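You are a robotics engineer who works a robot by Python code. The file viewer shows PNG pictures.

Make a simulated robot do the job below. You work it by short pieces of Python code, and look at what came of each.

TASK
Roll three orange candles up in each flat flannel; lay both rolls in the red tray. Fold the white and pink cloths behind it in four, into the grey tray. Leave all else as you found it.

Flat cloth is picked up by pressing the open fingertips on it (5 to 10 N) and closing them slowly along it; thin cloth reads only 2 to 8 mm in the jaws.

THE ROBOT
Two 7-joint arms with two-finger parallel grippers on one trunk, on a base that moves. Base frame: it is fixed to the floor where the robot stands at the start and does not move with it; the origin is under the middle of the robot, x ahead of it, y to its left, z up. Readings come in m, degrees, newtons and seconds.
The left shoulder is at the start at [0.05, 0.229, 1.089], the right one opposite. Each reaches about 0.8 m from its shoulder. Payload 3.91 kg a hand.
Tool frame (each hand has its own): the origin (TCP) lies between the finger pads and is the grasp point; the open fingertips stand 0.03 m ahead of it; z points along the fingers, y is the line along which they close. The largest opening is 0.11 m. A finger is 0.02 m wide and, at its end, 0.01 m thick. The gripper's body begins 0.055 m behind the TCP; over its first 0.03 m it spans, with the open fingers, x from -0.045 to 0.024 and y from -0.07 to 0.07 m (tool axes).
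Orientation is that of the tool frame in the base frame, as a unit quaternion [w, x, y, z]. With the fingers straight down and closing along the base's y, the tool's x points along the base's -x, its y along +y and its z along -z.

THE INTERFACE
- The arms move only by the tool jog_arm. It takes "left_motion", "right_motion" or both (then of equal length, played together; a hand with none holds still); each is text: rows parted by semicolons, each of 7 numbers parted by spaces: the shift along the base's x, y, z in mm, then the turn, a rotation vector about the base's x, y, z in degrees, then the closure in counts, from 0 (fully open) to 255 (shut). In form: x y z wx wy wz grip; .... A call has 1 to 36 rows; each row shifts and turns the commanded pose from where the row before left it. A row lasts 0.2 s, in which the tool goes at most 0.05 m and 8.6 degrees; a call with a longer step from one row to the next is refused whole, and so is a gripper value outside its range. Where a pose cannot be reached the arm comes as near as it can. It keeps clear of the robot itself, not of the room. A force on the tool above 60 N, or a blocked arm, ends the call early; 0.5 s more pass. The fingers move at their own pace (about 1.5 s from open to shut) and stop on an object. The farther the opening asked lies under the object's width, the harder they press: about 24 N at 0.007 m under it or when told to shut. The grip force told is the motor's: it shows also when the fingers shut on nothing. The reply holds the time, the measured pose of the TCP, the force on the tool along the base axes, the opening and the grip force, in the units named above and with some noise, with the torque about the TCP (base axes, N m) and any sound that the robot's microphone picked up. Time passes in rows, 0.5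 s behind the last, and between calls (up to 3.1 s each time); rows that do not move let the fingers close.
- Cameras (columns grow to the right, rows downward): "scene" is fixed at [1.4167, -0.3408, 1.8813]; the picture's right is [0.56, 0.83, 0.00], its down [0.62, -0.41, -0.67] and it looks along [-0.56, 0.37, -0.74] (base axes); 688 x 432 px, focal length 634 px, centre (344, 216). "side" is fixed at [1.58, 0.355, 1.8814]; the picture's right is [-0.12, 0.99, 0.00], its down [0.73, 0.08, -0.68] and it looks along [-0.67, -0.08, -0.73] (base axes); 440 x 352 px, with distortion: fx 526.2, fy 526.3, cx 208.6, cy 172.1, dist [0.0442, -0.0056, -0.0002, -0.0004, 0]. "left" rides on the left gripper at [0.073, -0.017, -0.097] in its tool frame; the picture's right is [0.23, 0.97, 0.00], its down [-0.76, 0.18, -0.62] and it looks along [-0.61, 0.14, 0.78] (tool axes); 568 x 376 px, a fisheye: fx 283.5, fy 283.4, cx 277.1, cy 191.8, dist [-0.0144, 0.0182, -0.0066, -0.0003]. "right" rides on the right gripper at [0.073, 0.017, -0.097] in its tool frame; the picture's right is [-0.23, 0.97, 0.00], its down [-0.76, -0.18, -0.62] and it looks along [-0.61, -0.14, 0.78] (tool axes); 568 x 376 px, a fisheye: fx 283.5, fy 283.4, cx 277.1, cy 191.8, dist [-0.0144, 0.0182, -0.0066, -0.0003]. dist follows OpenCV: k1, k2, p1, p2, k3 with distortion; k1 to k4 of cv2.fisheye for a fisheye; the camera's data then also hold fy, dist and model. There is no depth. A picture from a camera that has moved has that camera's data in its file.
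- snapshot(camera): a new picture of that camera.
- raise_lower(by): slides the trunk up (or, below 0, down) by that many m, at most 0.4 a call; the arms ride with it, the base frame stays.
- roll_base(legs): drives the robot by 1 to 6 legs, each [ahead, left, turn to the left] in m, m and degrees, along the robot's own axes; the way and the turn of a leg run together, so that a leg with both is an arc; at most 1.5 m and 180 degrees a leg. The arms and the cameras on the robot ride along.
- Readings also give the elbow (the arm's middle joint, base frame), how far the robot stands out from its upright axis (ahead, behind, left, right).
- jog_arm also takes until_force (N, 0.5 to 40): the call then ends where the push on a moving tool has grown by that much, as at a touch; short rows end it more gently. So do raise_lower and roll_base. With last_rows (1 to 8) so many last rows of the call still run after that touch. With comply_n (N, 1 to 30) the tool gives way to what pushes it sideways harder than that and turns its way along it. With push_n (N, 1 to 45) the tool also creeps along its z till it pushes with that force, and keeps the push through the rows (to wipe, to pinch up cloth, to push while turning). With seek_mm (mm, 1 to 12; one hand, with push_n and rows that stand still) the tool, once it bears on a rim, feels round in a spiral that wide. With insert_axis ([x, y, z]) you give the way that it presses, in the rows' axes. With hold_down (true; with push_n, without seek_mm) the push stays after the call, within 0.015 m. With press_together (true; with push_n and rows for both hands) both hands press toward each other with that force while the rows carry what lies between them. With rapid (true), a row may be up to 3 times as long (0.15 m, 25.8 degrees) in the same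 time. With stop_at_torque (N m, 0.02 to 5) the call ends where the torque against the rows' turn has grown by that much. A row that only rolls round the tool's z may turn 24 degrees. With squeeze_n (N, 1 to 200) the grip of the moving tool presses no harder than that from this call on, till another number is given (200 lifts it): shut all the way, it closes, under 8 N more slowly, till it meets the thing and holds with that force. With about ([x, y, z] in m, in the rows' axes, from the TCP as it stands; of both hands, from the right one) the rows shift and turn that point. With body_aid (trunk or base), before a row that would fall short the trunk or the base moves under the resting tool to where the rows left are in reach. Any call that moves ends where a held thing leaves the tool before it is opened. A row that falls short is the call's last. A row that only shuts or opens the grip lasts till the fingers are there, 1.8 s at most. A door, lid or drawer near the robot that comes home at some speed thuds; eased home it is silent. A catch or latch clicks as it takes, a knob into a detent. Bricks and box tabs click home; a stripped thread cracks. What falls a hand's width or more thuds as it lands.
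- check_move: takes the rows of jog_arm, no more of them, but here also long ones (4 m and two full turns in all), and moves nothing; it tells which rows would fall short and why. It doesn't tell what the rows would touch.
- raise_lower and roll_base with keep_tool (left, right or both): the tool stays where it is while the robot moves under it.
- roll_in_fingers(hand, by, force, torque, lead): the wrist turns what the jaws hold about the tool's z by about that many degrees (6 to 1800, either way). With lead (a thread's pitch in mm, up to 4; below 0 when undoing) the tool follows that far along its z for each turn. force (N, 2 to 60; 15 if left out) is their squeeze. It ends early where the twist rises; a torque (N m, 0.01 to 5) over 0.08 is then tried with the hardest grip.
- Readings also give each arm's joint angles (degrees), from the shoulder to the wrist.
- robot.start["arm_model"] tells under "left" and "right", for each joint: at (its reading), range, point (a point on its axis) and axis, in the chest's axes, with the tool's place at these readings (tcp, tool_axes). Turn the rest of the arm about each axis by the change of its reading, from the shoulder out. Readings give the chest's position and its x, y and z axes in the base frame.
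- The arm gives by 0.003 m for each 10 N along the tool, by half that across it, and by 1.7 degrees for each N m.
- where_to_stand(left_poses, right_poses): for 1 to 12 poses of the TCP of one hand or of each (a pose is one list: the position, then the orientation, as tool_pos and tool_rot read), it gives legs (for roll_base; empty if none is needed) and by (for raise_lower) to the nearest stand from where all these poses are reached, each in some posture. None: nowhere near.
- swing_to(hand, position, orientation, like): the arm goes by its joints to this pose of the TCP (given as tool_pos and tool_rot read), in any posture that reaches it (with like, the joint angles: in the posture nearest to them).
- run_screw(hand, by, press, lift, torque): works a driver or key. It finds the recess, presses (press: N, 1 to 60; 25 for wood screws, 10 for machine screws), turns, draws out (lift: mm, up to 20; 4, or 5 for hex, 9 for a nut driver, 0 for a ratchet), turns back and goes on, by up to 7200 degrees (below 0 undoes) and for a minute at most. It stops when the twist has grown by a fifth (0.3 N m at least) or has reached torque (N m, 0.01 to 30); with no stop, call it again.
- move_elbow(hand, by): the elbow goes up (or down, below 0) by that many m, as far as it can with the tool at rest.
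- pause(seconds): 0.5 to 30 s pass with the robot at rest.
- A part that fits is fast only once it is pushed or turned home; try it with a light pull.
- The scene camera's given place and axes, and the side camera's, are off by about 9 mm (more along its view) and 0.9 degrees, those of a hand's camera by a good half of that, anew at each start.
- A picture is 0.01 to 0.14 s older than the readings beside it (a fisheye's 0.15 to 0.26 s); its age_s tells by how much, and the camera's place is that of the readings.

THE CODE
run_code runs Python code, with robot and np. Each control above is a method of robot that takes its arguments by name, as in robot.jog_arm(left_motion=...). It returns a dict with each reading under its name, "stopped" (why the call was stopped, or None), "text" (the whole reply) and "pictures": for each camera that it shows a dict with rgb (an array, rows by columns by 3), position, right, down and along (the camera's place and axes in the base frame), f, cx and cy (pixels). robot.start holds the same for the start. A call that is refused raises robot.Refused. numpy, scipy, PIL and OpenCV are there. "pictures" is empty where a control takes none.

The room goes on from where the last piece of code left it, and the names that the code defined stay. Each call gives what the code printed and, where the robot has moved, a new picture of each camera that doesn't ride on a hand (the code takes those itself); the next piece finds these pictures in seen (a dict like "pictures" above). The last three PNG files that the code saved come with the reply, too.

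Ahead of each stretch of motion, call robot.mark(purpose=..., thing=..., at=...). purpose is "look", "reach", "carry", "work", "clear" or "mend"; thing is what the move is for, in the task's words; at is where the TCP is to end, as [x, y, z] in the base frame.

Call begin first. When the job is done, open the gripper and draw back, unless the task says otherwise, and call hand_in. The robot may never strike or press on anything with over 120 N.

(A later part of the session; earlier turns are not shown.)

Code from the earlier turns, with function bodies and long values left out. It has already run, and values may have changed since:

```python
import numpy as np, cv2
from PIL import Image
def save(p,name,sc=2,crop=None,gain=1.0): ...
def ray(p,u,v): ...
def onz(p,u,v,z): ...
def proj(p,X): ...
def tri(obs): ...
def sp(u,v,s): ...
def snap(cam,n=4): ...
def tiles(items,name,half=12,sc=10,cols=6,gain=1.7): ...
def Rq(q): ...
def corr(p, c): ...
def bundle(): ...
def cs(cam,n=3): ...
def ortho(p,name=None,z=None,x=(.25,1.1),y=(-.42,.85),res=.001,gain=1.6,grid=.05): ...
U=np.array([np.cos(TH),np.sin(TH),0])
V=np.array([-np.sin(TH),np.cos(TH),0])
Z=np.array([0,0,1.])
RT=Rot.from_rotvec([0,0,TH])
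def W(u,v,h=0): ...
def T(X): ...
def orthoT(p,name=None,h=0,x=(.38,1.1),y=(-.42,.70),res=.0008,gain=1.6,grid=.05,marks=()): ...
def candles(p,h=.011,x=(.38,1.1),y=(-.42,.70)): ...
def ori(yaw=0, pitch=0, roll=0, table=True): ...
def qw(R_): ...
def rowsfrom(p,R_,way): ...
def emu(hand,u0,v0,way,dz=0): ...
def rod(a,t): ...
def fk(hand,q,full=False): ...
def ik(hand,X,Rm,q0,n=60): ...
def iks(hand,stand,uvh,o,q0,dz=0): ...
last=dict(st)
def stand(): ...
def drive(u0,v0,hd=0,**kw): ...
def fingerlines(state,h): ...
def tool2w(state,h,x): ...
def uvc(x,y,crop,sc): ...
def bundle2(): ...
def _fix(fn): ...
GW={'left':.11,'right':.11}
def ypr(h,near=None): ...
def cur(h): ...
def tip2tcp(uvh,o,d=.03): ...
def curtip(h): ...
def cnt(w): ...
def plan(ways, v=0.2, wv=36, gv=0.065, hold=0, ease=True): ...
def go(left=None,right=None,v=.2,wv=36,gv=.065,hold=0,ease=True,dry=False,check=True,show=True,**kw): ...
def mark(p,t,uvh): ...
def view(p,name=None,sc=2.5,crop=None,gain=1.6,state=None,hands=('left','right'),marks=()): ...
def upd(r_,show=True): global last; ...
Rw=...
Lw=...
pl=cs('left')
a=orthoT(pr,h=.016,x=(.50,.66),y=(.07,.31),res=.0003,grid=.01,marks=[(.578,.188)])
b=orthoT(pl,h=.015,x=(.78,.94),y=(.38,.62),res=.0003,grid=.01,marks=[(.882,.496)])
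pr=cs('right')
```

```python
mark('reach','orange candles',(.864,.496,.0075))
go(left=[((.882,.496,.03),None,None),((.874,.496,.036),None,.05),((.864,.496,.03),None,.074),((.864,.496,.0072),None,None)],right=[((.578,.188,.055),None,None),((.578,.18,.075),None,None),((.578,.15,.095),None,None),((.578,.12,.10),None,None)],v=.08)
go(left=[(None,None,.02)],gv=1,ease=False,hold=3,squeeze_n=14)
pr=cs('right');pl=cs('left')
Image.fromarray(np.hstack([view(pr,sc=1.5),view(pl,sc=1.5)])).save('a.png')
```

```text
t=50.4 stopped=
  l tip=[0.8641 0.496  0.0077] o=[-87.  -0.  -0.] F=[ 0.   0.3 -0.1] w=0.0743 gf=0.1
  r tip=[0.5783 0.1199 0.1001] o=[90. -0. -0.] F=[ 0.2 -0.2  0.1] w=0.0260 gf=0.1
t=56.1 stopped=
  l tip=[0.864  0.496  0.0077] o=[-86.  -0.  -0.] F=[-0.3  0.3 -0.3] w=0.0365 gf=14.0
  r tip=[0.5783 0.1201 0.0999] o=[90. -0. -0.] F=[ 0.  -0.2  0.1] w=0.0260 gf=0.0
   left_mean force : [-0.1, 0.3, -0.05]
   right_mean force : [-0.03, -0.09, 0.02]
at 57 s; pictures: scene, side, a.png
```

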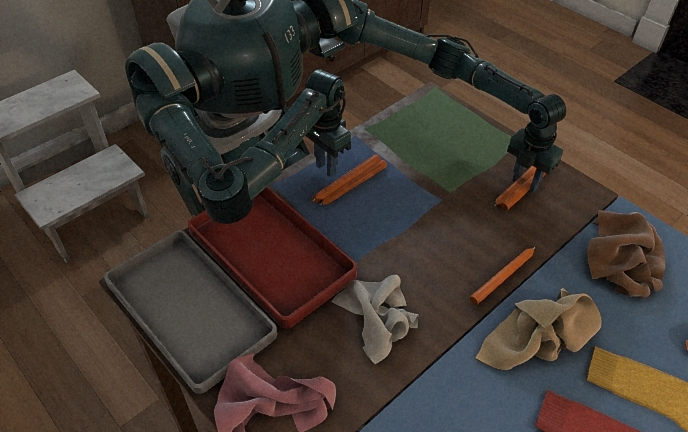

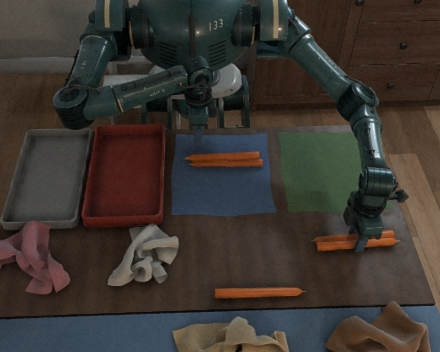

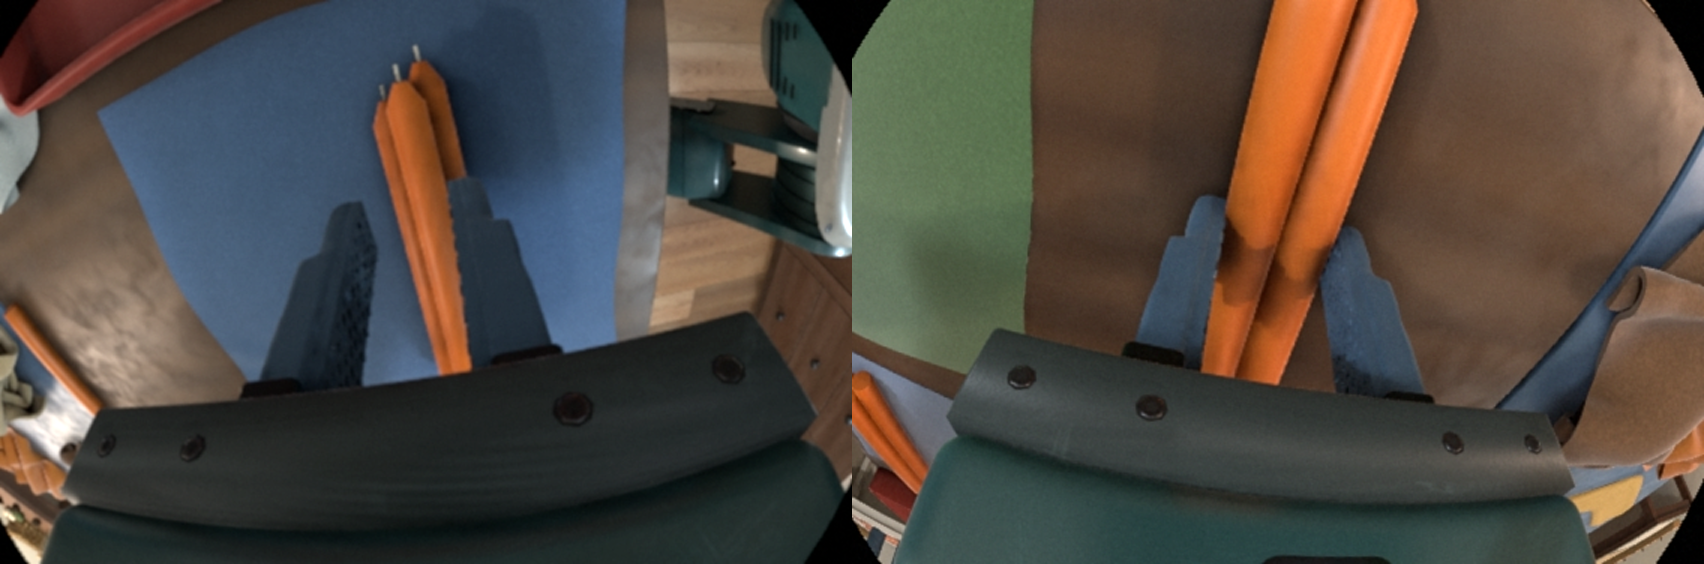

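```python
mark('carry','orange candles',(.577,.486,.008))
go(left=[((.852,.496,.03),None,None),((.60,.487,.035),(-90,0),None),((.577,.486,.018),None,None)],v=[.07,.17,.07],show=False)
r_=go(left=[((.577,.486,.002),None,None)],v=.015,until_force=2.5,ease=False)
HL=curtip('left')[2]
pl=cs('left'); a=view(pl,sc=1.5)
assert r_['stopped'] and abs(HL-.008)<.004
mark('clear','orange candles',(.577,.486,.04))
go(left=[(None,None,.044)],gv=1,ease=False,show=False)
for t in(-15,-16,-17,-18):
    print(t,[ (q.round(0),round(e,4)) for q,e,el in [iks('left',stand(),tip2tcp((1.002,.246,.012),(-90,t,0)),(-90,t),last['left_joint angles'])]])
mark('reach','orange candle',(.992,.246,.045))
go(left=[((.578,.486,.045),None,None),((.74,.40,.085),(-90,-5),.04),((.94,.27,.075),(-90,-14),.034),((.992,.246,.04),(-90,-16.5),.032)],v=[.08,.22,.22,.12])
pl=cs('left')
Image.fromarray(np.hstack([a,view(pl,sc=1.5)])).save('a.png')
_=orthoT(pl,'b.png',h=.015,x=(.92,1.08),y=(.12,.38),res=.0003,grid=.01,marks=[(1.001,.246)])
```

```text
t=61.4 stopped=stopped in row 6 (left hand): the force on the tool changed by as much as was asked; the c
  l tip=[0.5774 0.4861 0.007 ] o=[-90.  -0.   0.] F=[-0.1  0.7  0.7] w=0.0365 gf=13.8
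  r tip=[0.5782 0.1201 0.0999] o=[90. -0. -0.] F=[ 0.1 -0.3  0. ] w=0.0260 gf=0.1
-15 [(array([ 81.,  -6., -53.,   8.,  49., -71., -78.]), np.float64(0.0023))]
-16 [(array([ 79.,  -3., -54.,  14.,  48., -72., -75.]), np.float64(0.0001))]
-17 [(array([ 77.,  -0., -54.,  21.,  47., -74., -72.]), np.float64(0.0001))]
-18 [(array([ 75.,   2., -54.,  26.,  46., -74., -70.]), np.float64(0.0))]
t=66.4 stopped=
  l tip=[0.9917 0.2455 0.0401] o=[-90. -16.  -0.] F=[-0.1  0.  -0.1] w=0.0342 gf=0.0
  r tip=[0.5782 0.1202 0.1   ] o=[90. -0. -0.] F=[ 0.  -0.2 -0.1] w=0.0260 gf=0.1
at 66 s; pictures: scene, side, a.png, b.png
```

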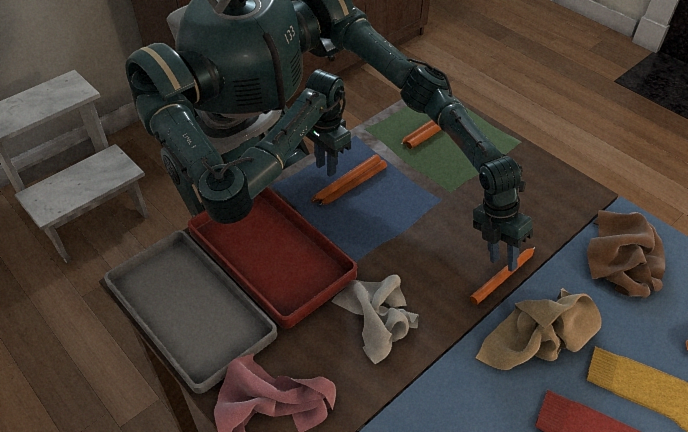

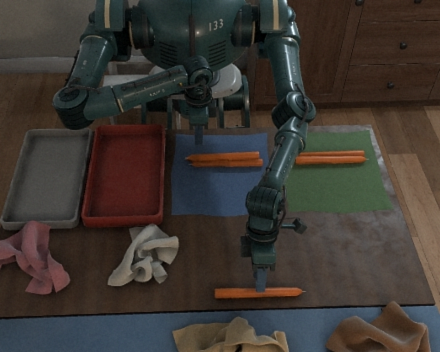

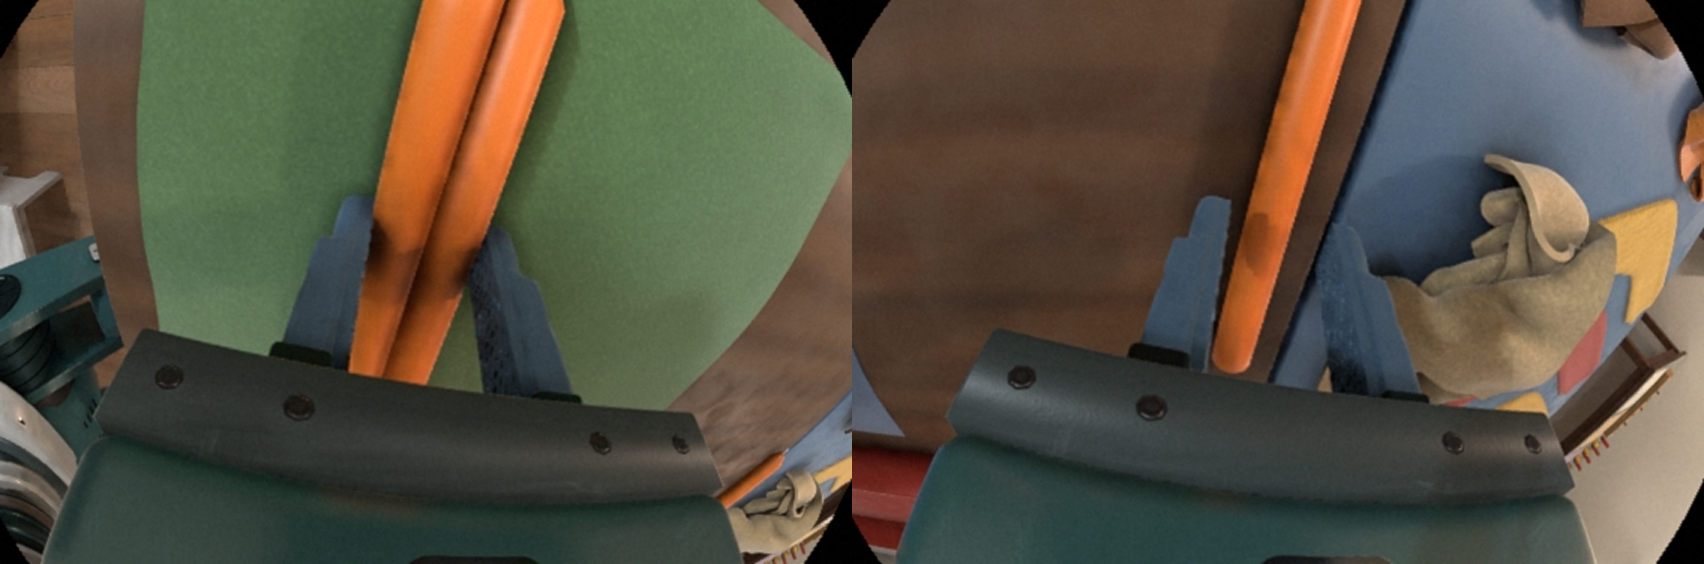

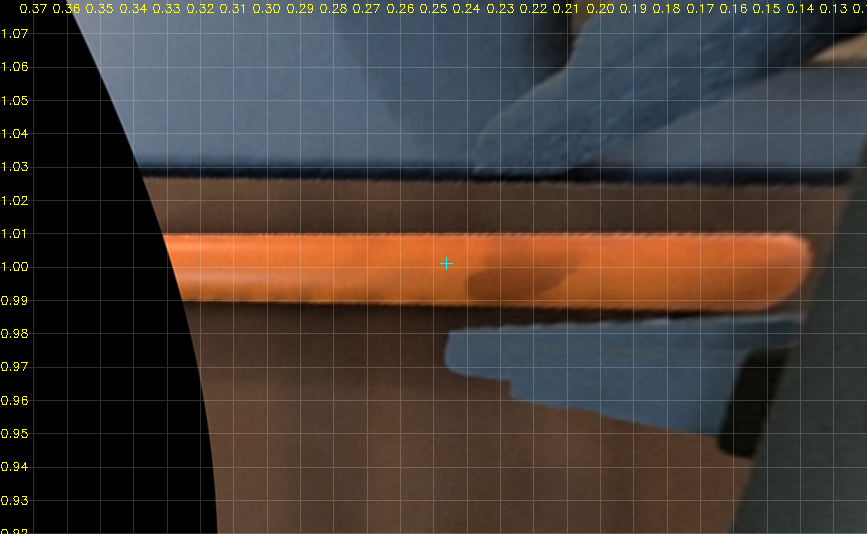

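```python
go(left=[((.996,.246,.026),None,.029),((.9995,.246,.015),None,None),((1.0,.246,.002),None,None)],v=.025,until_force=2.5,ease=False)
tl=curtip('left'); w0=last['left_grip_width']
go(left=[(tl+[0,0,-.0008],None,0.005)],gv=1,ease=False,hold=4,squeeze_n=14)
tl2=curtip('left')
ht=tl[2]-(w0/2+.01)*np.sin(np.radians(16.5)); depth=ht+.0097-tl2[2]; print('table',ht,'depth',depth)
assert .016<last['left_grip_width']<.021
mark('carry','orange candle',(.577,.486,.03))
go(left=[((.997,.246,.035),None,None),((.94,.275,.07),(-90,-13),None),((.62,.47,.07),(-90,-1),None),((.577,.486,.045),(-90,0),None)],v=[.05,.14,.2,.09])
pl=cs('left')
_=view(pl,'a.png',sc=3,crop=(130,0,430,260))
_=orthoT(pl,'b.png',h=.014,x=(.50,.66),y=(.37,.61),res=.0003,grid=.01,marks=[(.577,.486)])
```

```text
t=68.5 stopped=stopped in row 8 (left hand): the force on the tool changed by as much as was asked; the c
  l tip=[1.0001 0.2466 0.013 ] o=[-90. -16.  -0.] F=[-0.5  0.2  0.8] w=0.0301 gf=0.0
  r tip=[0.5782 0.1201 0.0999] o=[90. -0. -0.] F=[ 0.1 -0.2  0.1] w=0.0260 gf=0.0
t=70.2 stopped=
  l tip=[1.0001 0.2467 0.0122] o=[-90. -16.  -0.] F=[-0.2 -0.2  0.2] w=0.0190 gf=12.6
  r tip=[0.5783 0.1201 0.1   ] o=[90. -0. -0.] F=[ 0.2 -0.2  0. ] w=0.0260 gf=0.0
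   left_mean force : [-0.22, -0.11, 0.34]
   right_mean force : [0.07, -0.15, 0.02]
table 0.005901311877866613 depth 0.0033854156151667605
t=74.4 stopped=
  l tip=[0.5765 0.4857 0.0443] o=[-90.  -0.   0.] F=[-0.2  0.1 -0.4] w=0.0190 gf=13.1
  r tip=[0.5783 0.1202 0.0999] o=[90. -0. -0.] F=[0.  0.  0.1] w=0.0260 gf=0.0
at 74 s; pictures: scene, side, a.png, b.png
```

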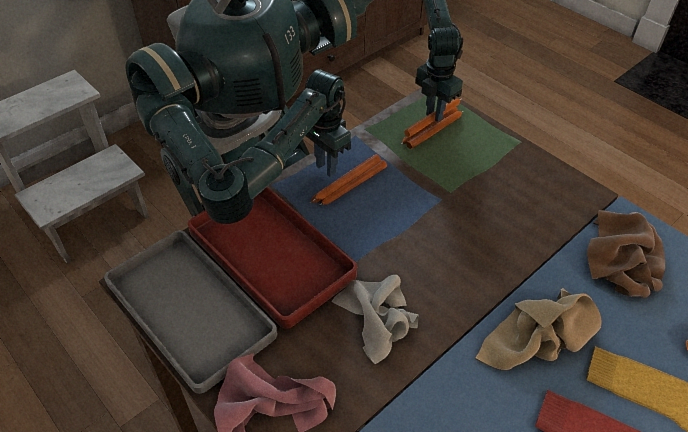

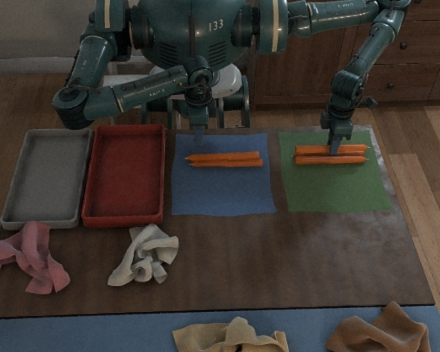

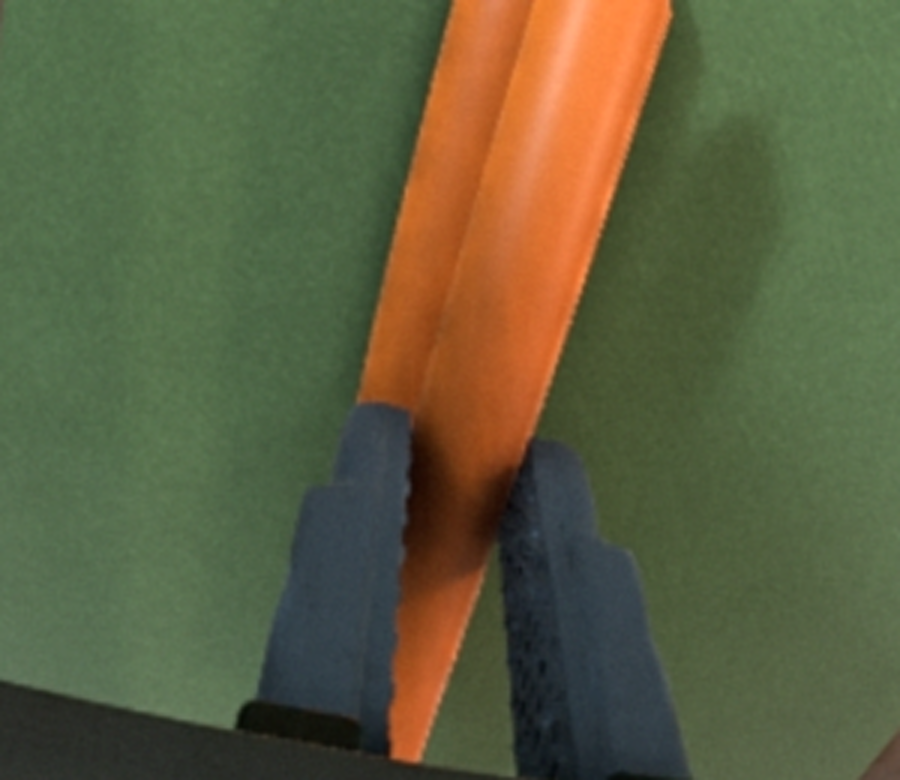

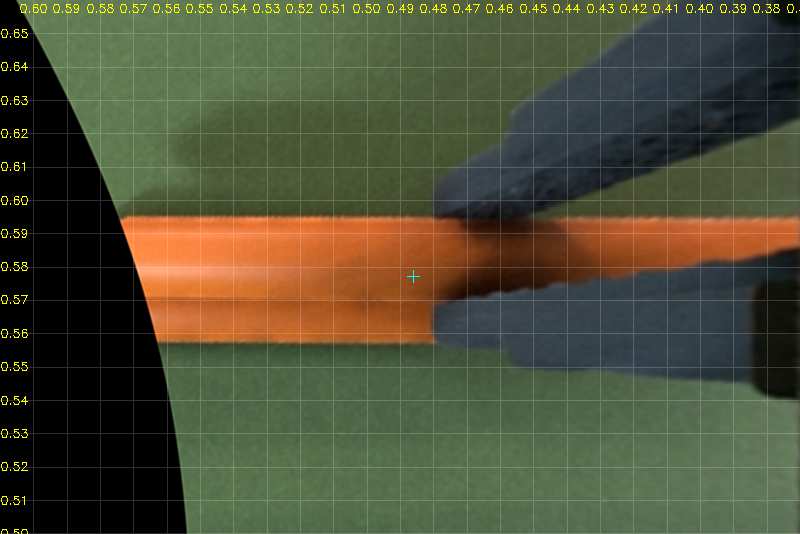

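```python
go(left=[((.5768,.486,.0278),None,None)],v=.02,hold=3)
mark('clear','orange candles',(.577,.47,.1))
go(left=[(None,None,.026)],gv=1,ease=False,hold=1,show=False)
go(left=[((.577,.486,.055),None,None),((.577,.46,.085),None,None),((.578,.34,.10),None,None)],right=[((.578,.11,.10),None,None),((.578,.09,.10),None,None),((.578,.04,.10),None,None)],v=[.08,.12,.2])
pl=cs('left')
_=view(pl,'a.png',sc=2)
mark('reach','green flannel',(.48,.487,.1))
r_=drive(.21,.487)
pl=cs('left');pr=cs('right')
Image.fromarray(np.hstack([view(pl,sc=1.5),view(pr,sc=1.5)])).save('b.png')
```

```text
t=76.3 stopped=
  l tip=[0.5772 0.4859 0.0289] o=[-90.  -0.  -0.] F=[-0.3 -0.2  0.4] w=0.0190 gf=12.1
  r tip=[0.5782 0.1201 0.0999] o=[90. -0. -0.] F=[ 0.1 -0.2  0. ] w=0.0260 gf=0.0
   left_mean force : [-0.41, 0.09, 0.46]
   right_mean force : [0.0, -0.12, 0.01]
t=79.4 stopped=
  l tip=[0.5781 0.3398 0.0995] o=[-90.  -0.   0.] F=[0.3 0.2 0. ] w=0.0260 gf=0.1
  r tip=[0.5779 0.0394 0.0998] o=[90. -0. -0.] F=[ 0.2  0.1 -0.2] w=0.0260 gf=0.0
t=86.5 stopped=stopped in leg 1: the robot was blocked (the scanner: something stands in the base's way);
  l tip=[0.5219 0.6075 0.0996] o=[-90.  -0.   0.] F=[0.1 0.4 0.2] w=0.0260 gf=0.0
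  r tip=[0.5199 0.3077 0.0998] o=[89. -0. -0.] F=[-0.2 -0.1  0. ] w=0.0260 gf=0.0
   stops so far : 1
stand [ 0.2376  0.3777 -0.5   ]
at 86 s; pictures: scene, side, a.png, b.png
```

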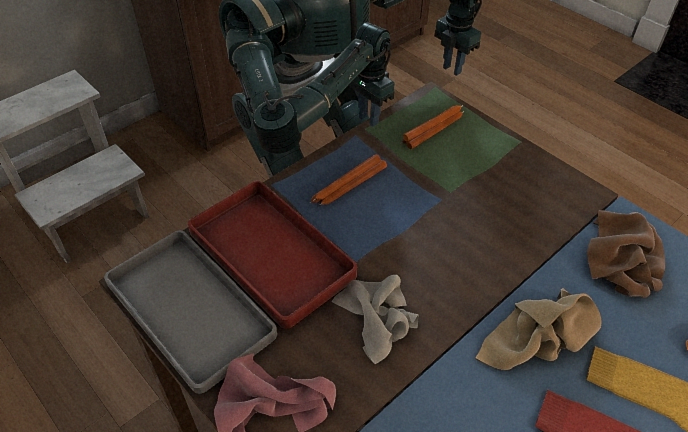

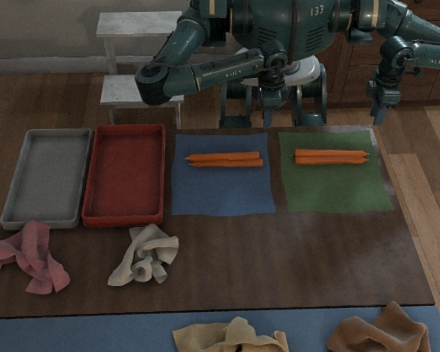

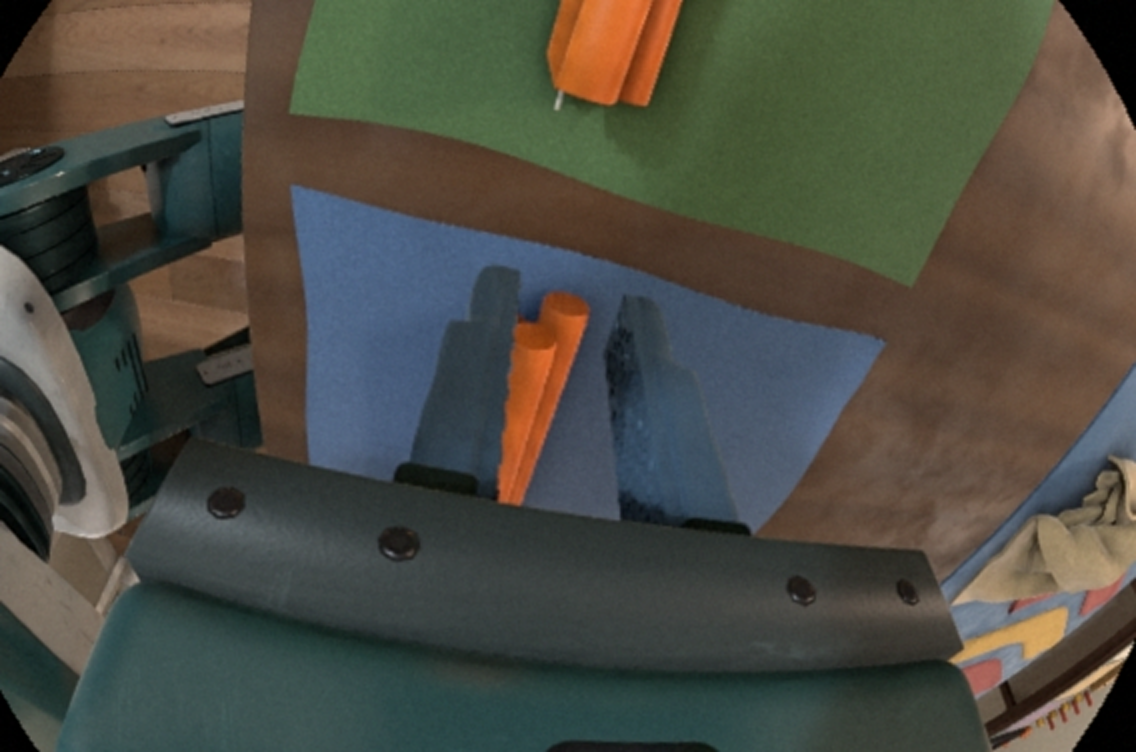

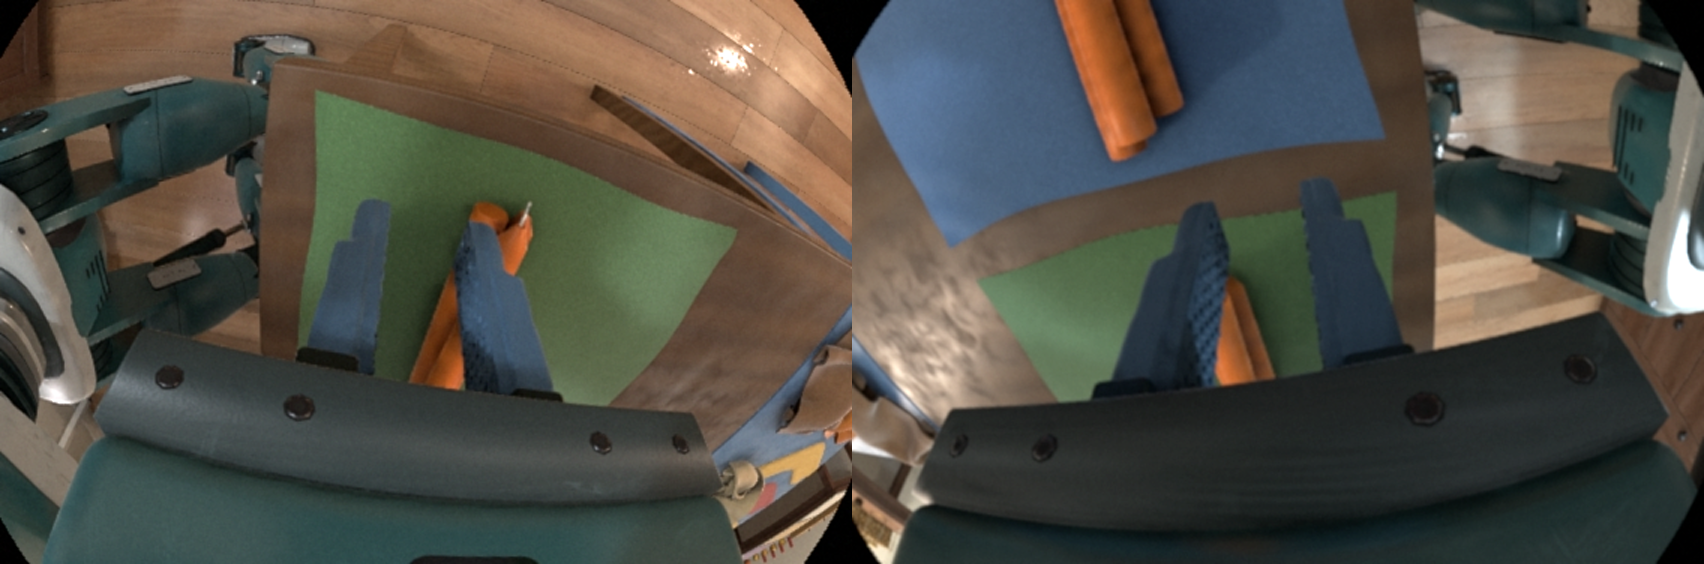

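```python
print(r_['text'][-420:])
def dryposes(Lp,Rp):
    m={}
    for h,P in(('left',Lp),('right',Rp)):
        if P: m[h+'_motion']=rowsfrom(np.array(last[h+'_tool_pos']),Rq(last[h+'_tool_rot']),[(W(*tip2tcp(p,list(o)+[0]*(3-len(o)))),ori(*o)) for p,o in P])
    return robot.check_move(**m)['text']
vl,vr=.555,.419
seq=[(.485,.04,0),(.485,.005,0),(.51,.07,0),(.56,.085,15),(.59,.05,30),(.60,.03,45),(.65,.04,-20),(.70,.04,30),(.76,.04,0),(.77,.04,25)]
print(dryposes([((u,vl,h),(-90,t)) for u,h,t in seq],[((u,vr,h),(90,t)) for u,h,t in seq]))
print(last['left_joint angles'],last['right_joint angles'],last['left_elbow'],last['right_elbow'])
a=orthoT(pl,h=.006,x=(.42,.66),y=(.32,.66),res=.0004,grid=.02);b=orthoT(pr,h=.006,x=(.42,.66),y=(.22,.56),res=.0004,grid=.02)
Image.fromarray(np.hstack([a[:600],b[:600]])).save('a.png')
_=orthoT(cs('side',5),'b.png',h=.001,x=(.42,.80),y=(.02,.66),res=.0005,grid=.02)
```

```text
lbow: [0.553, 0.0941, 1.0639]
trunk travel left (down, up): [-0.308, 0.195]
robot x, y, heading: [0.1813, 0.4077, 7.7]
stands out: [0.38, 0.3, 0.56, 0.42]
chest position: [0.1772, 0.4074, 1.0876]
chest axes: [[0.991, 0.1336, 0.0], [-0.1336, 0.991, 0.0], [0.0, 0.0, 1.0]]
stops so far: 1
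stopped in leg 1: the robot was blocked (the scanner: something stands in the base's way); the commanded pose is now the measured one
left hand would fall short: row 1, 2, 3 (row 1: joint 4 at its end (1 is at the shoulder); short by 0.059 m and 0.0 degrees; another posture of the arm reaches the last pose; with body_aid the robot looks for a place from which the rows are in reach)
right hand would fall short: row 10 (row 10: the arm is stretched; short by 0.009 m and 8.0 degrees; no clear posture reaches the last pose from here; it does with the base 0.1 m ahead and 0.0 to the left; it does with the tool turned by [4.0, -30.0, 0.0] degrees about the base axes; with body_aid the robot looks for a place from which the rows are in reach)
[59.3, 63.5, -49.6, 141.7, 91.4, -108.2, -16.1] [84.5, 28.6, -78.9, 131.3, 91.8, -99.7, 12.4] [0.296, 0.9269, 1.021] [0.553, 0.0941, 1.0639]
at 86 s; pictures: scene, side, a.png, b.png
```

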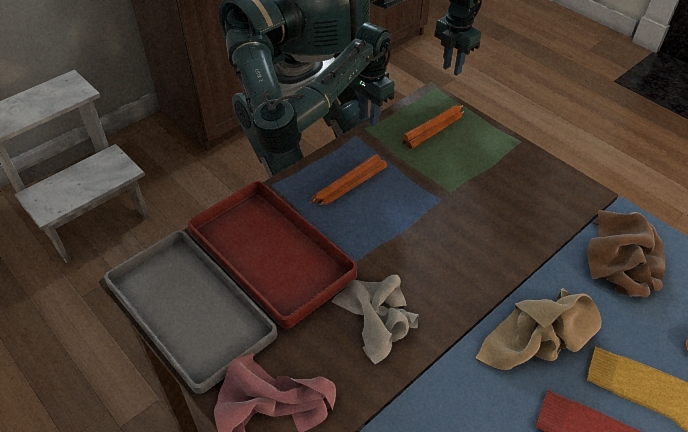

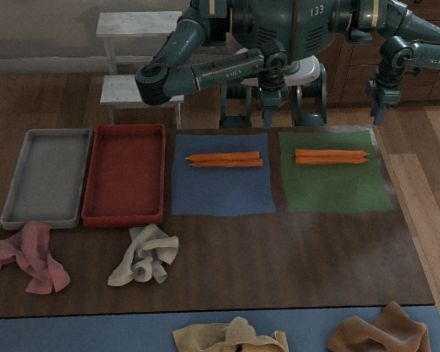

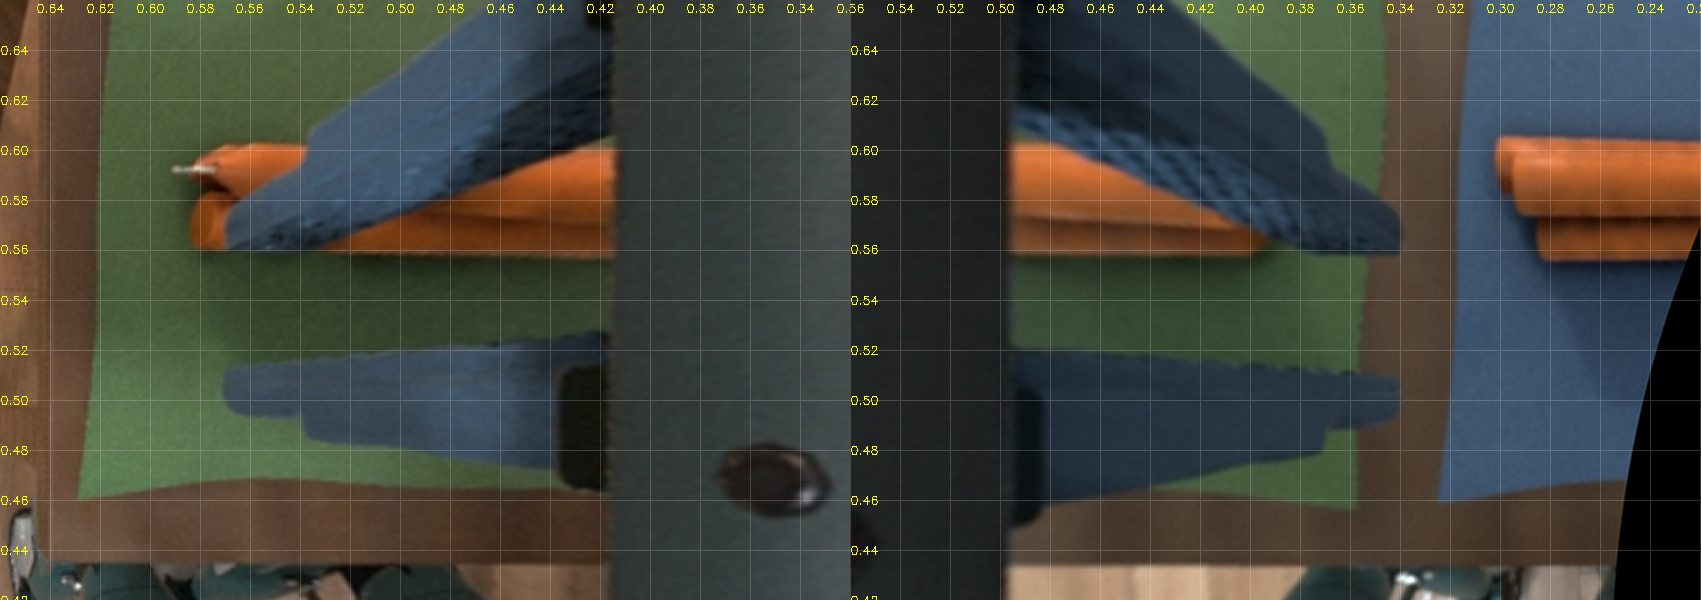

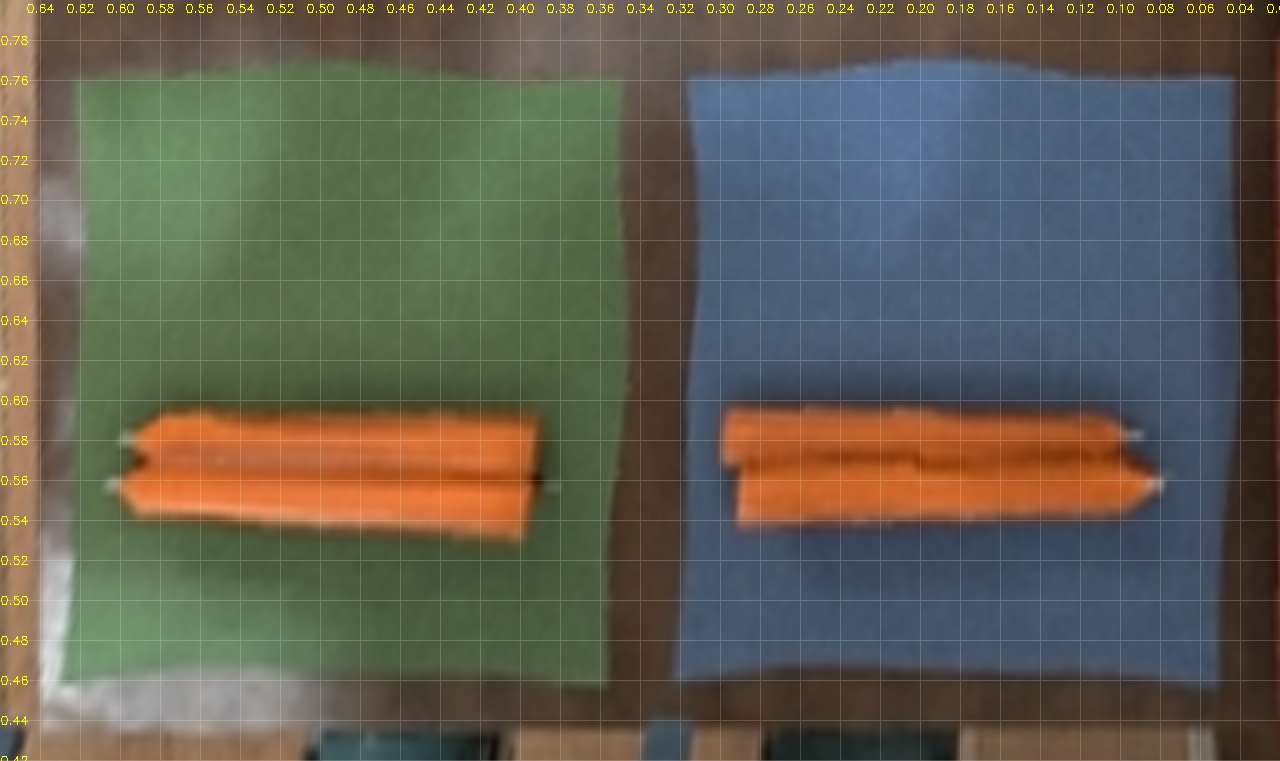

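```python
seq=[(.48,.04,0),(.48,.005,0),(.50,.05,0),(.53,.075,10),(.56,.08,20),(.59,.05,30),(.60,.03,45),(.61,.02,-30),(.65,.04,-20),(.70,.04,30),(.76,.04,0),(.76,.04,15)]
for dz in(.08,.11,.14,.17):
    print(dz,dryposes([((u,vl,h-dz),(-90,t)) for u,h,t in seq],[((u,vr,h-dz),(90,t)) for u,h,t in seq]))
```

```text
0.08 left hand would fall short: row 1 (row 1: joint 4 at its end (1 is at the shoulder); short by 0.107 m and 0.0 degrees; another posture of the arm reaches the last pose; with body_aid the robot looks for a place from which the rows are in reach)
0.11 every row is in reach
0.14 right hand would fall short: row 10, 12 (row 10: the arm is stretched; short by 0.006 m and 4.0 degrees; the last pose is in reach with the trunk moved by -0.1 m; with body_aid the robot looks for a place from which the rows are in reach)
0.17 right hand would fall short: row 10, 11, 12 (row 10: the arm is stretched; short by 0.01 m and 7.0 degrees; the last pose is in reach with the trunk moved by -0.1 m; with body_aid the robot looks for a place from which the rows are in reach)
at 86 s; pictures: scene, side
```

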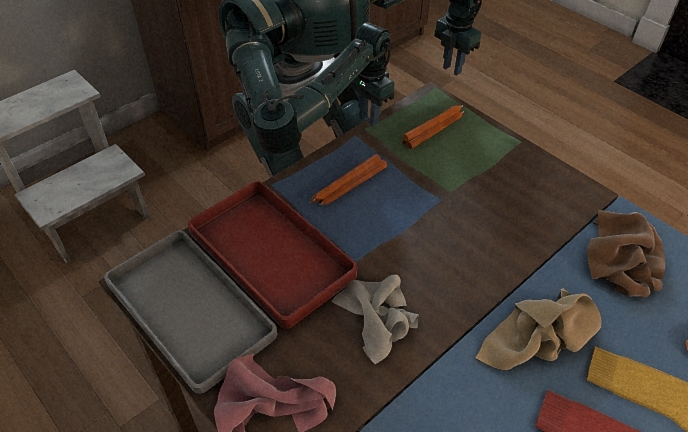

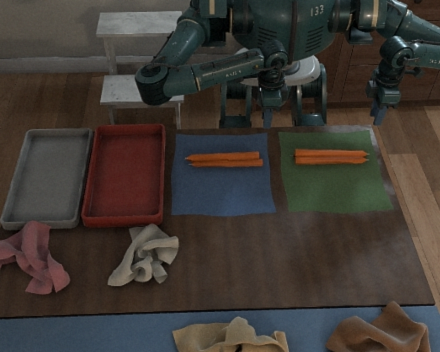

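```python
mark('reach','green flannel',(.487,.487,.005))
upd(robot.raise_lower(by=.11,keep_tool='both'))
go(left=[((.497,.565,.05),(-90,0),.031),((.489,.555,.018),None,None)],right=[((.494,.405,.05),(90,0),.031),((.485,.419,.018),None,None)],v=[.14,.08])
def both(name,sc=2.6,crop=(130,20,440,270),gain=1.6,n=2):
    global pl,pr
    pl=cs('left',n);pr=cs('right',n)
    Image.fromarray(np.hstack([view(pl,sc=sc,crop=crop,gain=gain),view(pr,sc=sc,crop=crop,gain=gain)])).save(name)
both('a.png')
a=orthoT(pl,h=.006,x=(.43,.55),y=(.48,.64),res=.0002,grid=.01,marks=[(.489-.0155,.555),(.489-.0255,.555)]);b=orthoT(pr,h=.008,x=(.43,.55),y=(.34,.50),res=.0002,grid=.01,marks=[(.485-.0155,.419),(.485-.0255,.419)])
Image.fromarray(np.hstack([a[:600,:800],b[:600,:800]])).save('b.png')
print(last['left_joint angles'],last['right_joint angles'])
```

```text
t=88.7 stopped=
  l tip=[0.5218 0.6076 0.0989] o=[-90.  -0.   0.] F=[-0.3  0.2  0. ] w=0.0260 gf=0.1
  r tip=[0.5203 0.3079 0.0988] o=[89. -0.  0.] F=[-0.2 -0.1 -0.1] w=0.0260 gf=0.0
   stops so far : 1
t=90.8 stopped=
  l tip=[0.4893 0.5547 0.0187] o=[-90.  -0.   0.] F=[ 0.3 -0.1  0.2] w=0.0295 gf=0.0
  r tip=[0.4844 0.4191 0.0193] o=[90. -0. -0.] F=[-0.4  0.   0.1] w=0.0290 gf=0.1
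   stops so far : 1
[34.5, 53.5, -72.0, 135.8, 47.9, -91.9, -13.2] [63.4, 6.8, -100.7, 111.7, 60.1, -88.1, 17.7]
at 91 s; pictures: scene, side, a.png, b.png
```

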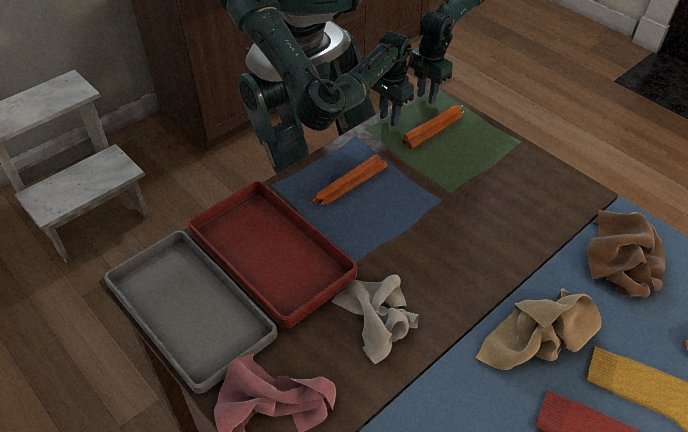

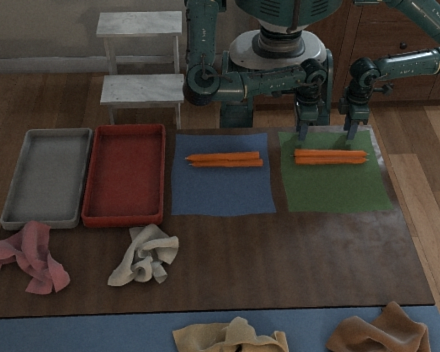

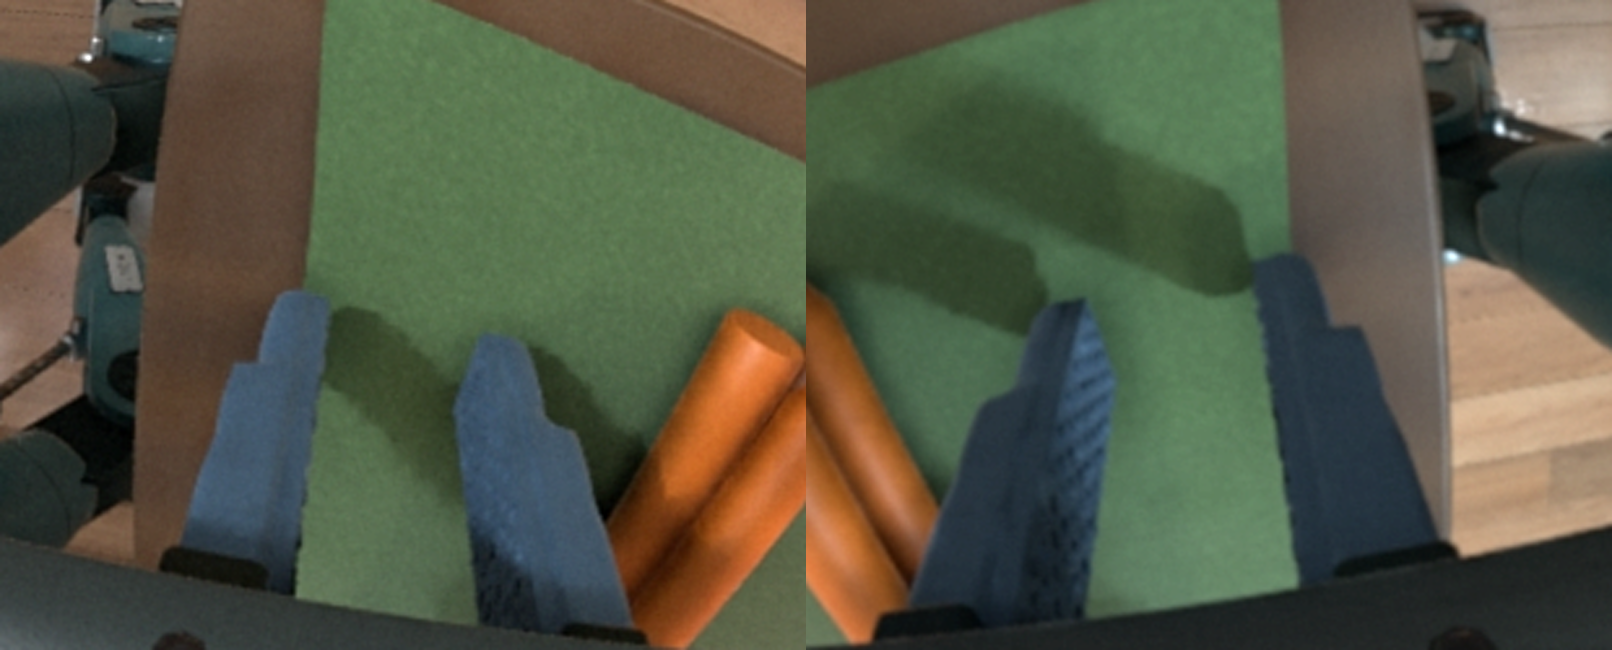

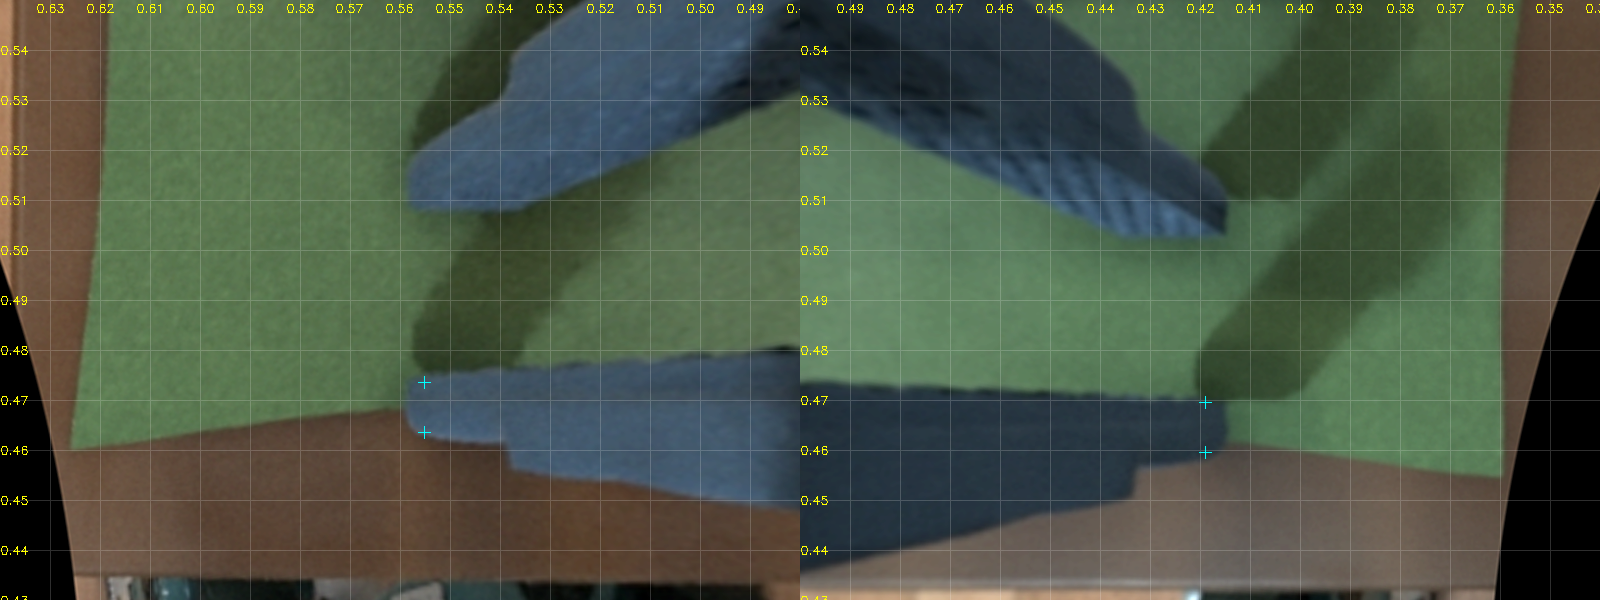

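```python
def row(du=0,dv=0,dh=0,w=0,rot=(0,0,0)):
    d=(du*U+dv*V+dh*Z)*1000; r_=RT.apply(rot)
    return ' '.join('%.2f'%x for x in np.r_[d,r_])+' %d'%cnt(w)
def raw(left=None,right=None,**kw):
    m={}
    for h,r_ in(('left',left),('right',right)):
        if r_: m[h+'_motion']='; '.join(r_); GW[h]=.11*(1-int(r_[-1].split()[-1])/255)
    return upd(robot.jog_arm(**m,**kw))
mark('work','green flannel',(.50,.487,.005))
raw(left=[row(.0012,0,-.006,.031),row(0,0,-.004,.031)]+[row(w=.031)]*6,right=[row(0,0,-.005,.031),row(0,0,-.003,.031)]+[row(w=.031)]*6,push_n=6,squeeze_n=200)
```

```text
t=92.6 stopped=
  l tip=[0.4901 0.5553 0.006 ] o=[-90.  -0.   0.] F=[-0.4  1.5  7.1] w=0.0295 gf=0.0
  r tip=[0.4849 0.4191 0.0081] o=[90. -0.  0.] F=[1.4 0.7 5.1] w=0.0314 gf=0.1
   left_mean force : [-0.13, 1.32, 7.04]
   right_mean force : [1.51, -0.15, 7.06]
   stops so far : 1
at 93 s; pictures: scene, side
```

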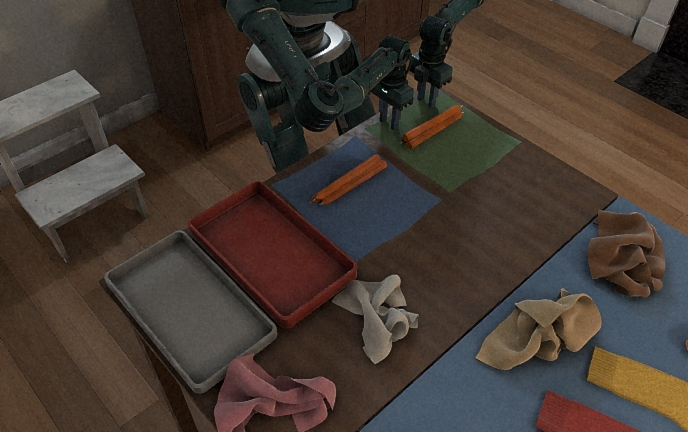

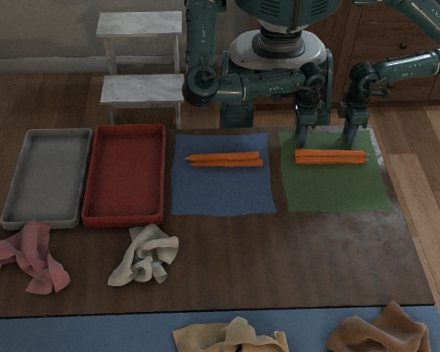

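```python
ws=[.026,.021,.016,.011,.006,0]
rr=[row(.0024 if i<5 else .001,0,0,w) for i,w in enumerate(ws)]+[row(w=0)]*2
raw(left=rr,right=rr,push_n=6)
both('a.png')
Sx=cs('scene',4);_=view(Sx,'b.png',crop=(350,70,530,200),sc=8,gain=2)
```

```text
t=94.6 stopped=
  l tip=[0.5024 0.5542 0.0059] o=[-90.  -0.   0.] F=[-1.7  0.4  5.7] w=0.0000 gf=12.9
  r tip=[0.4969 0.4192 0.0082] o=[90.  0.  0.] F=[-1.2  0.1  4.3] w=0.0000 gf=14.5
   left_mean force : [-1.63, 0.33, 5.59]
   right_mean force : [-1.75, -0.26, 6.33]
   stops so far : 1
at 95 s; pictures: scene, side, a.png, b.png
```

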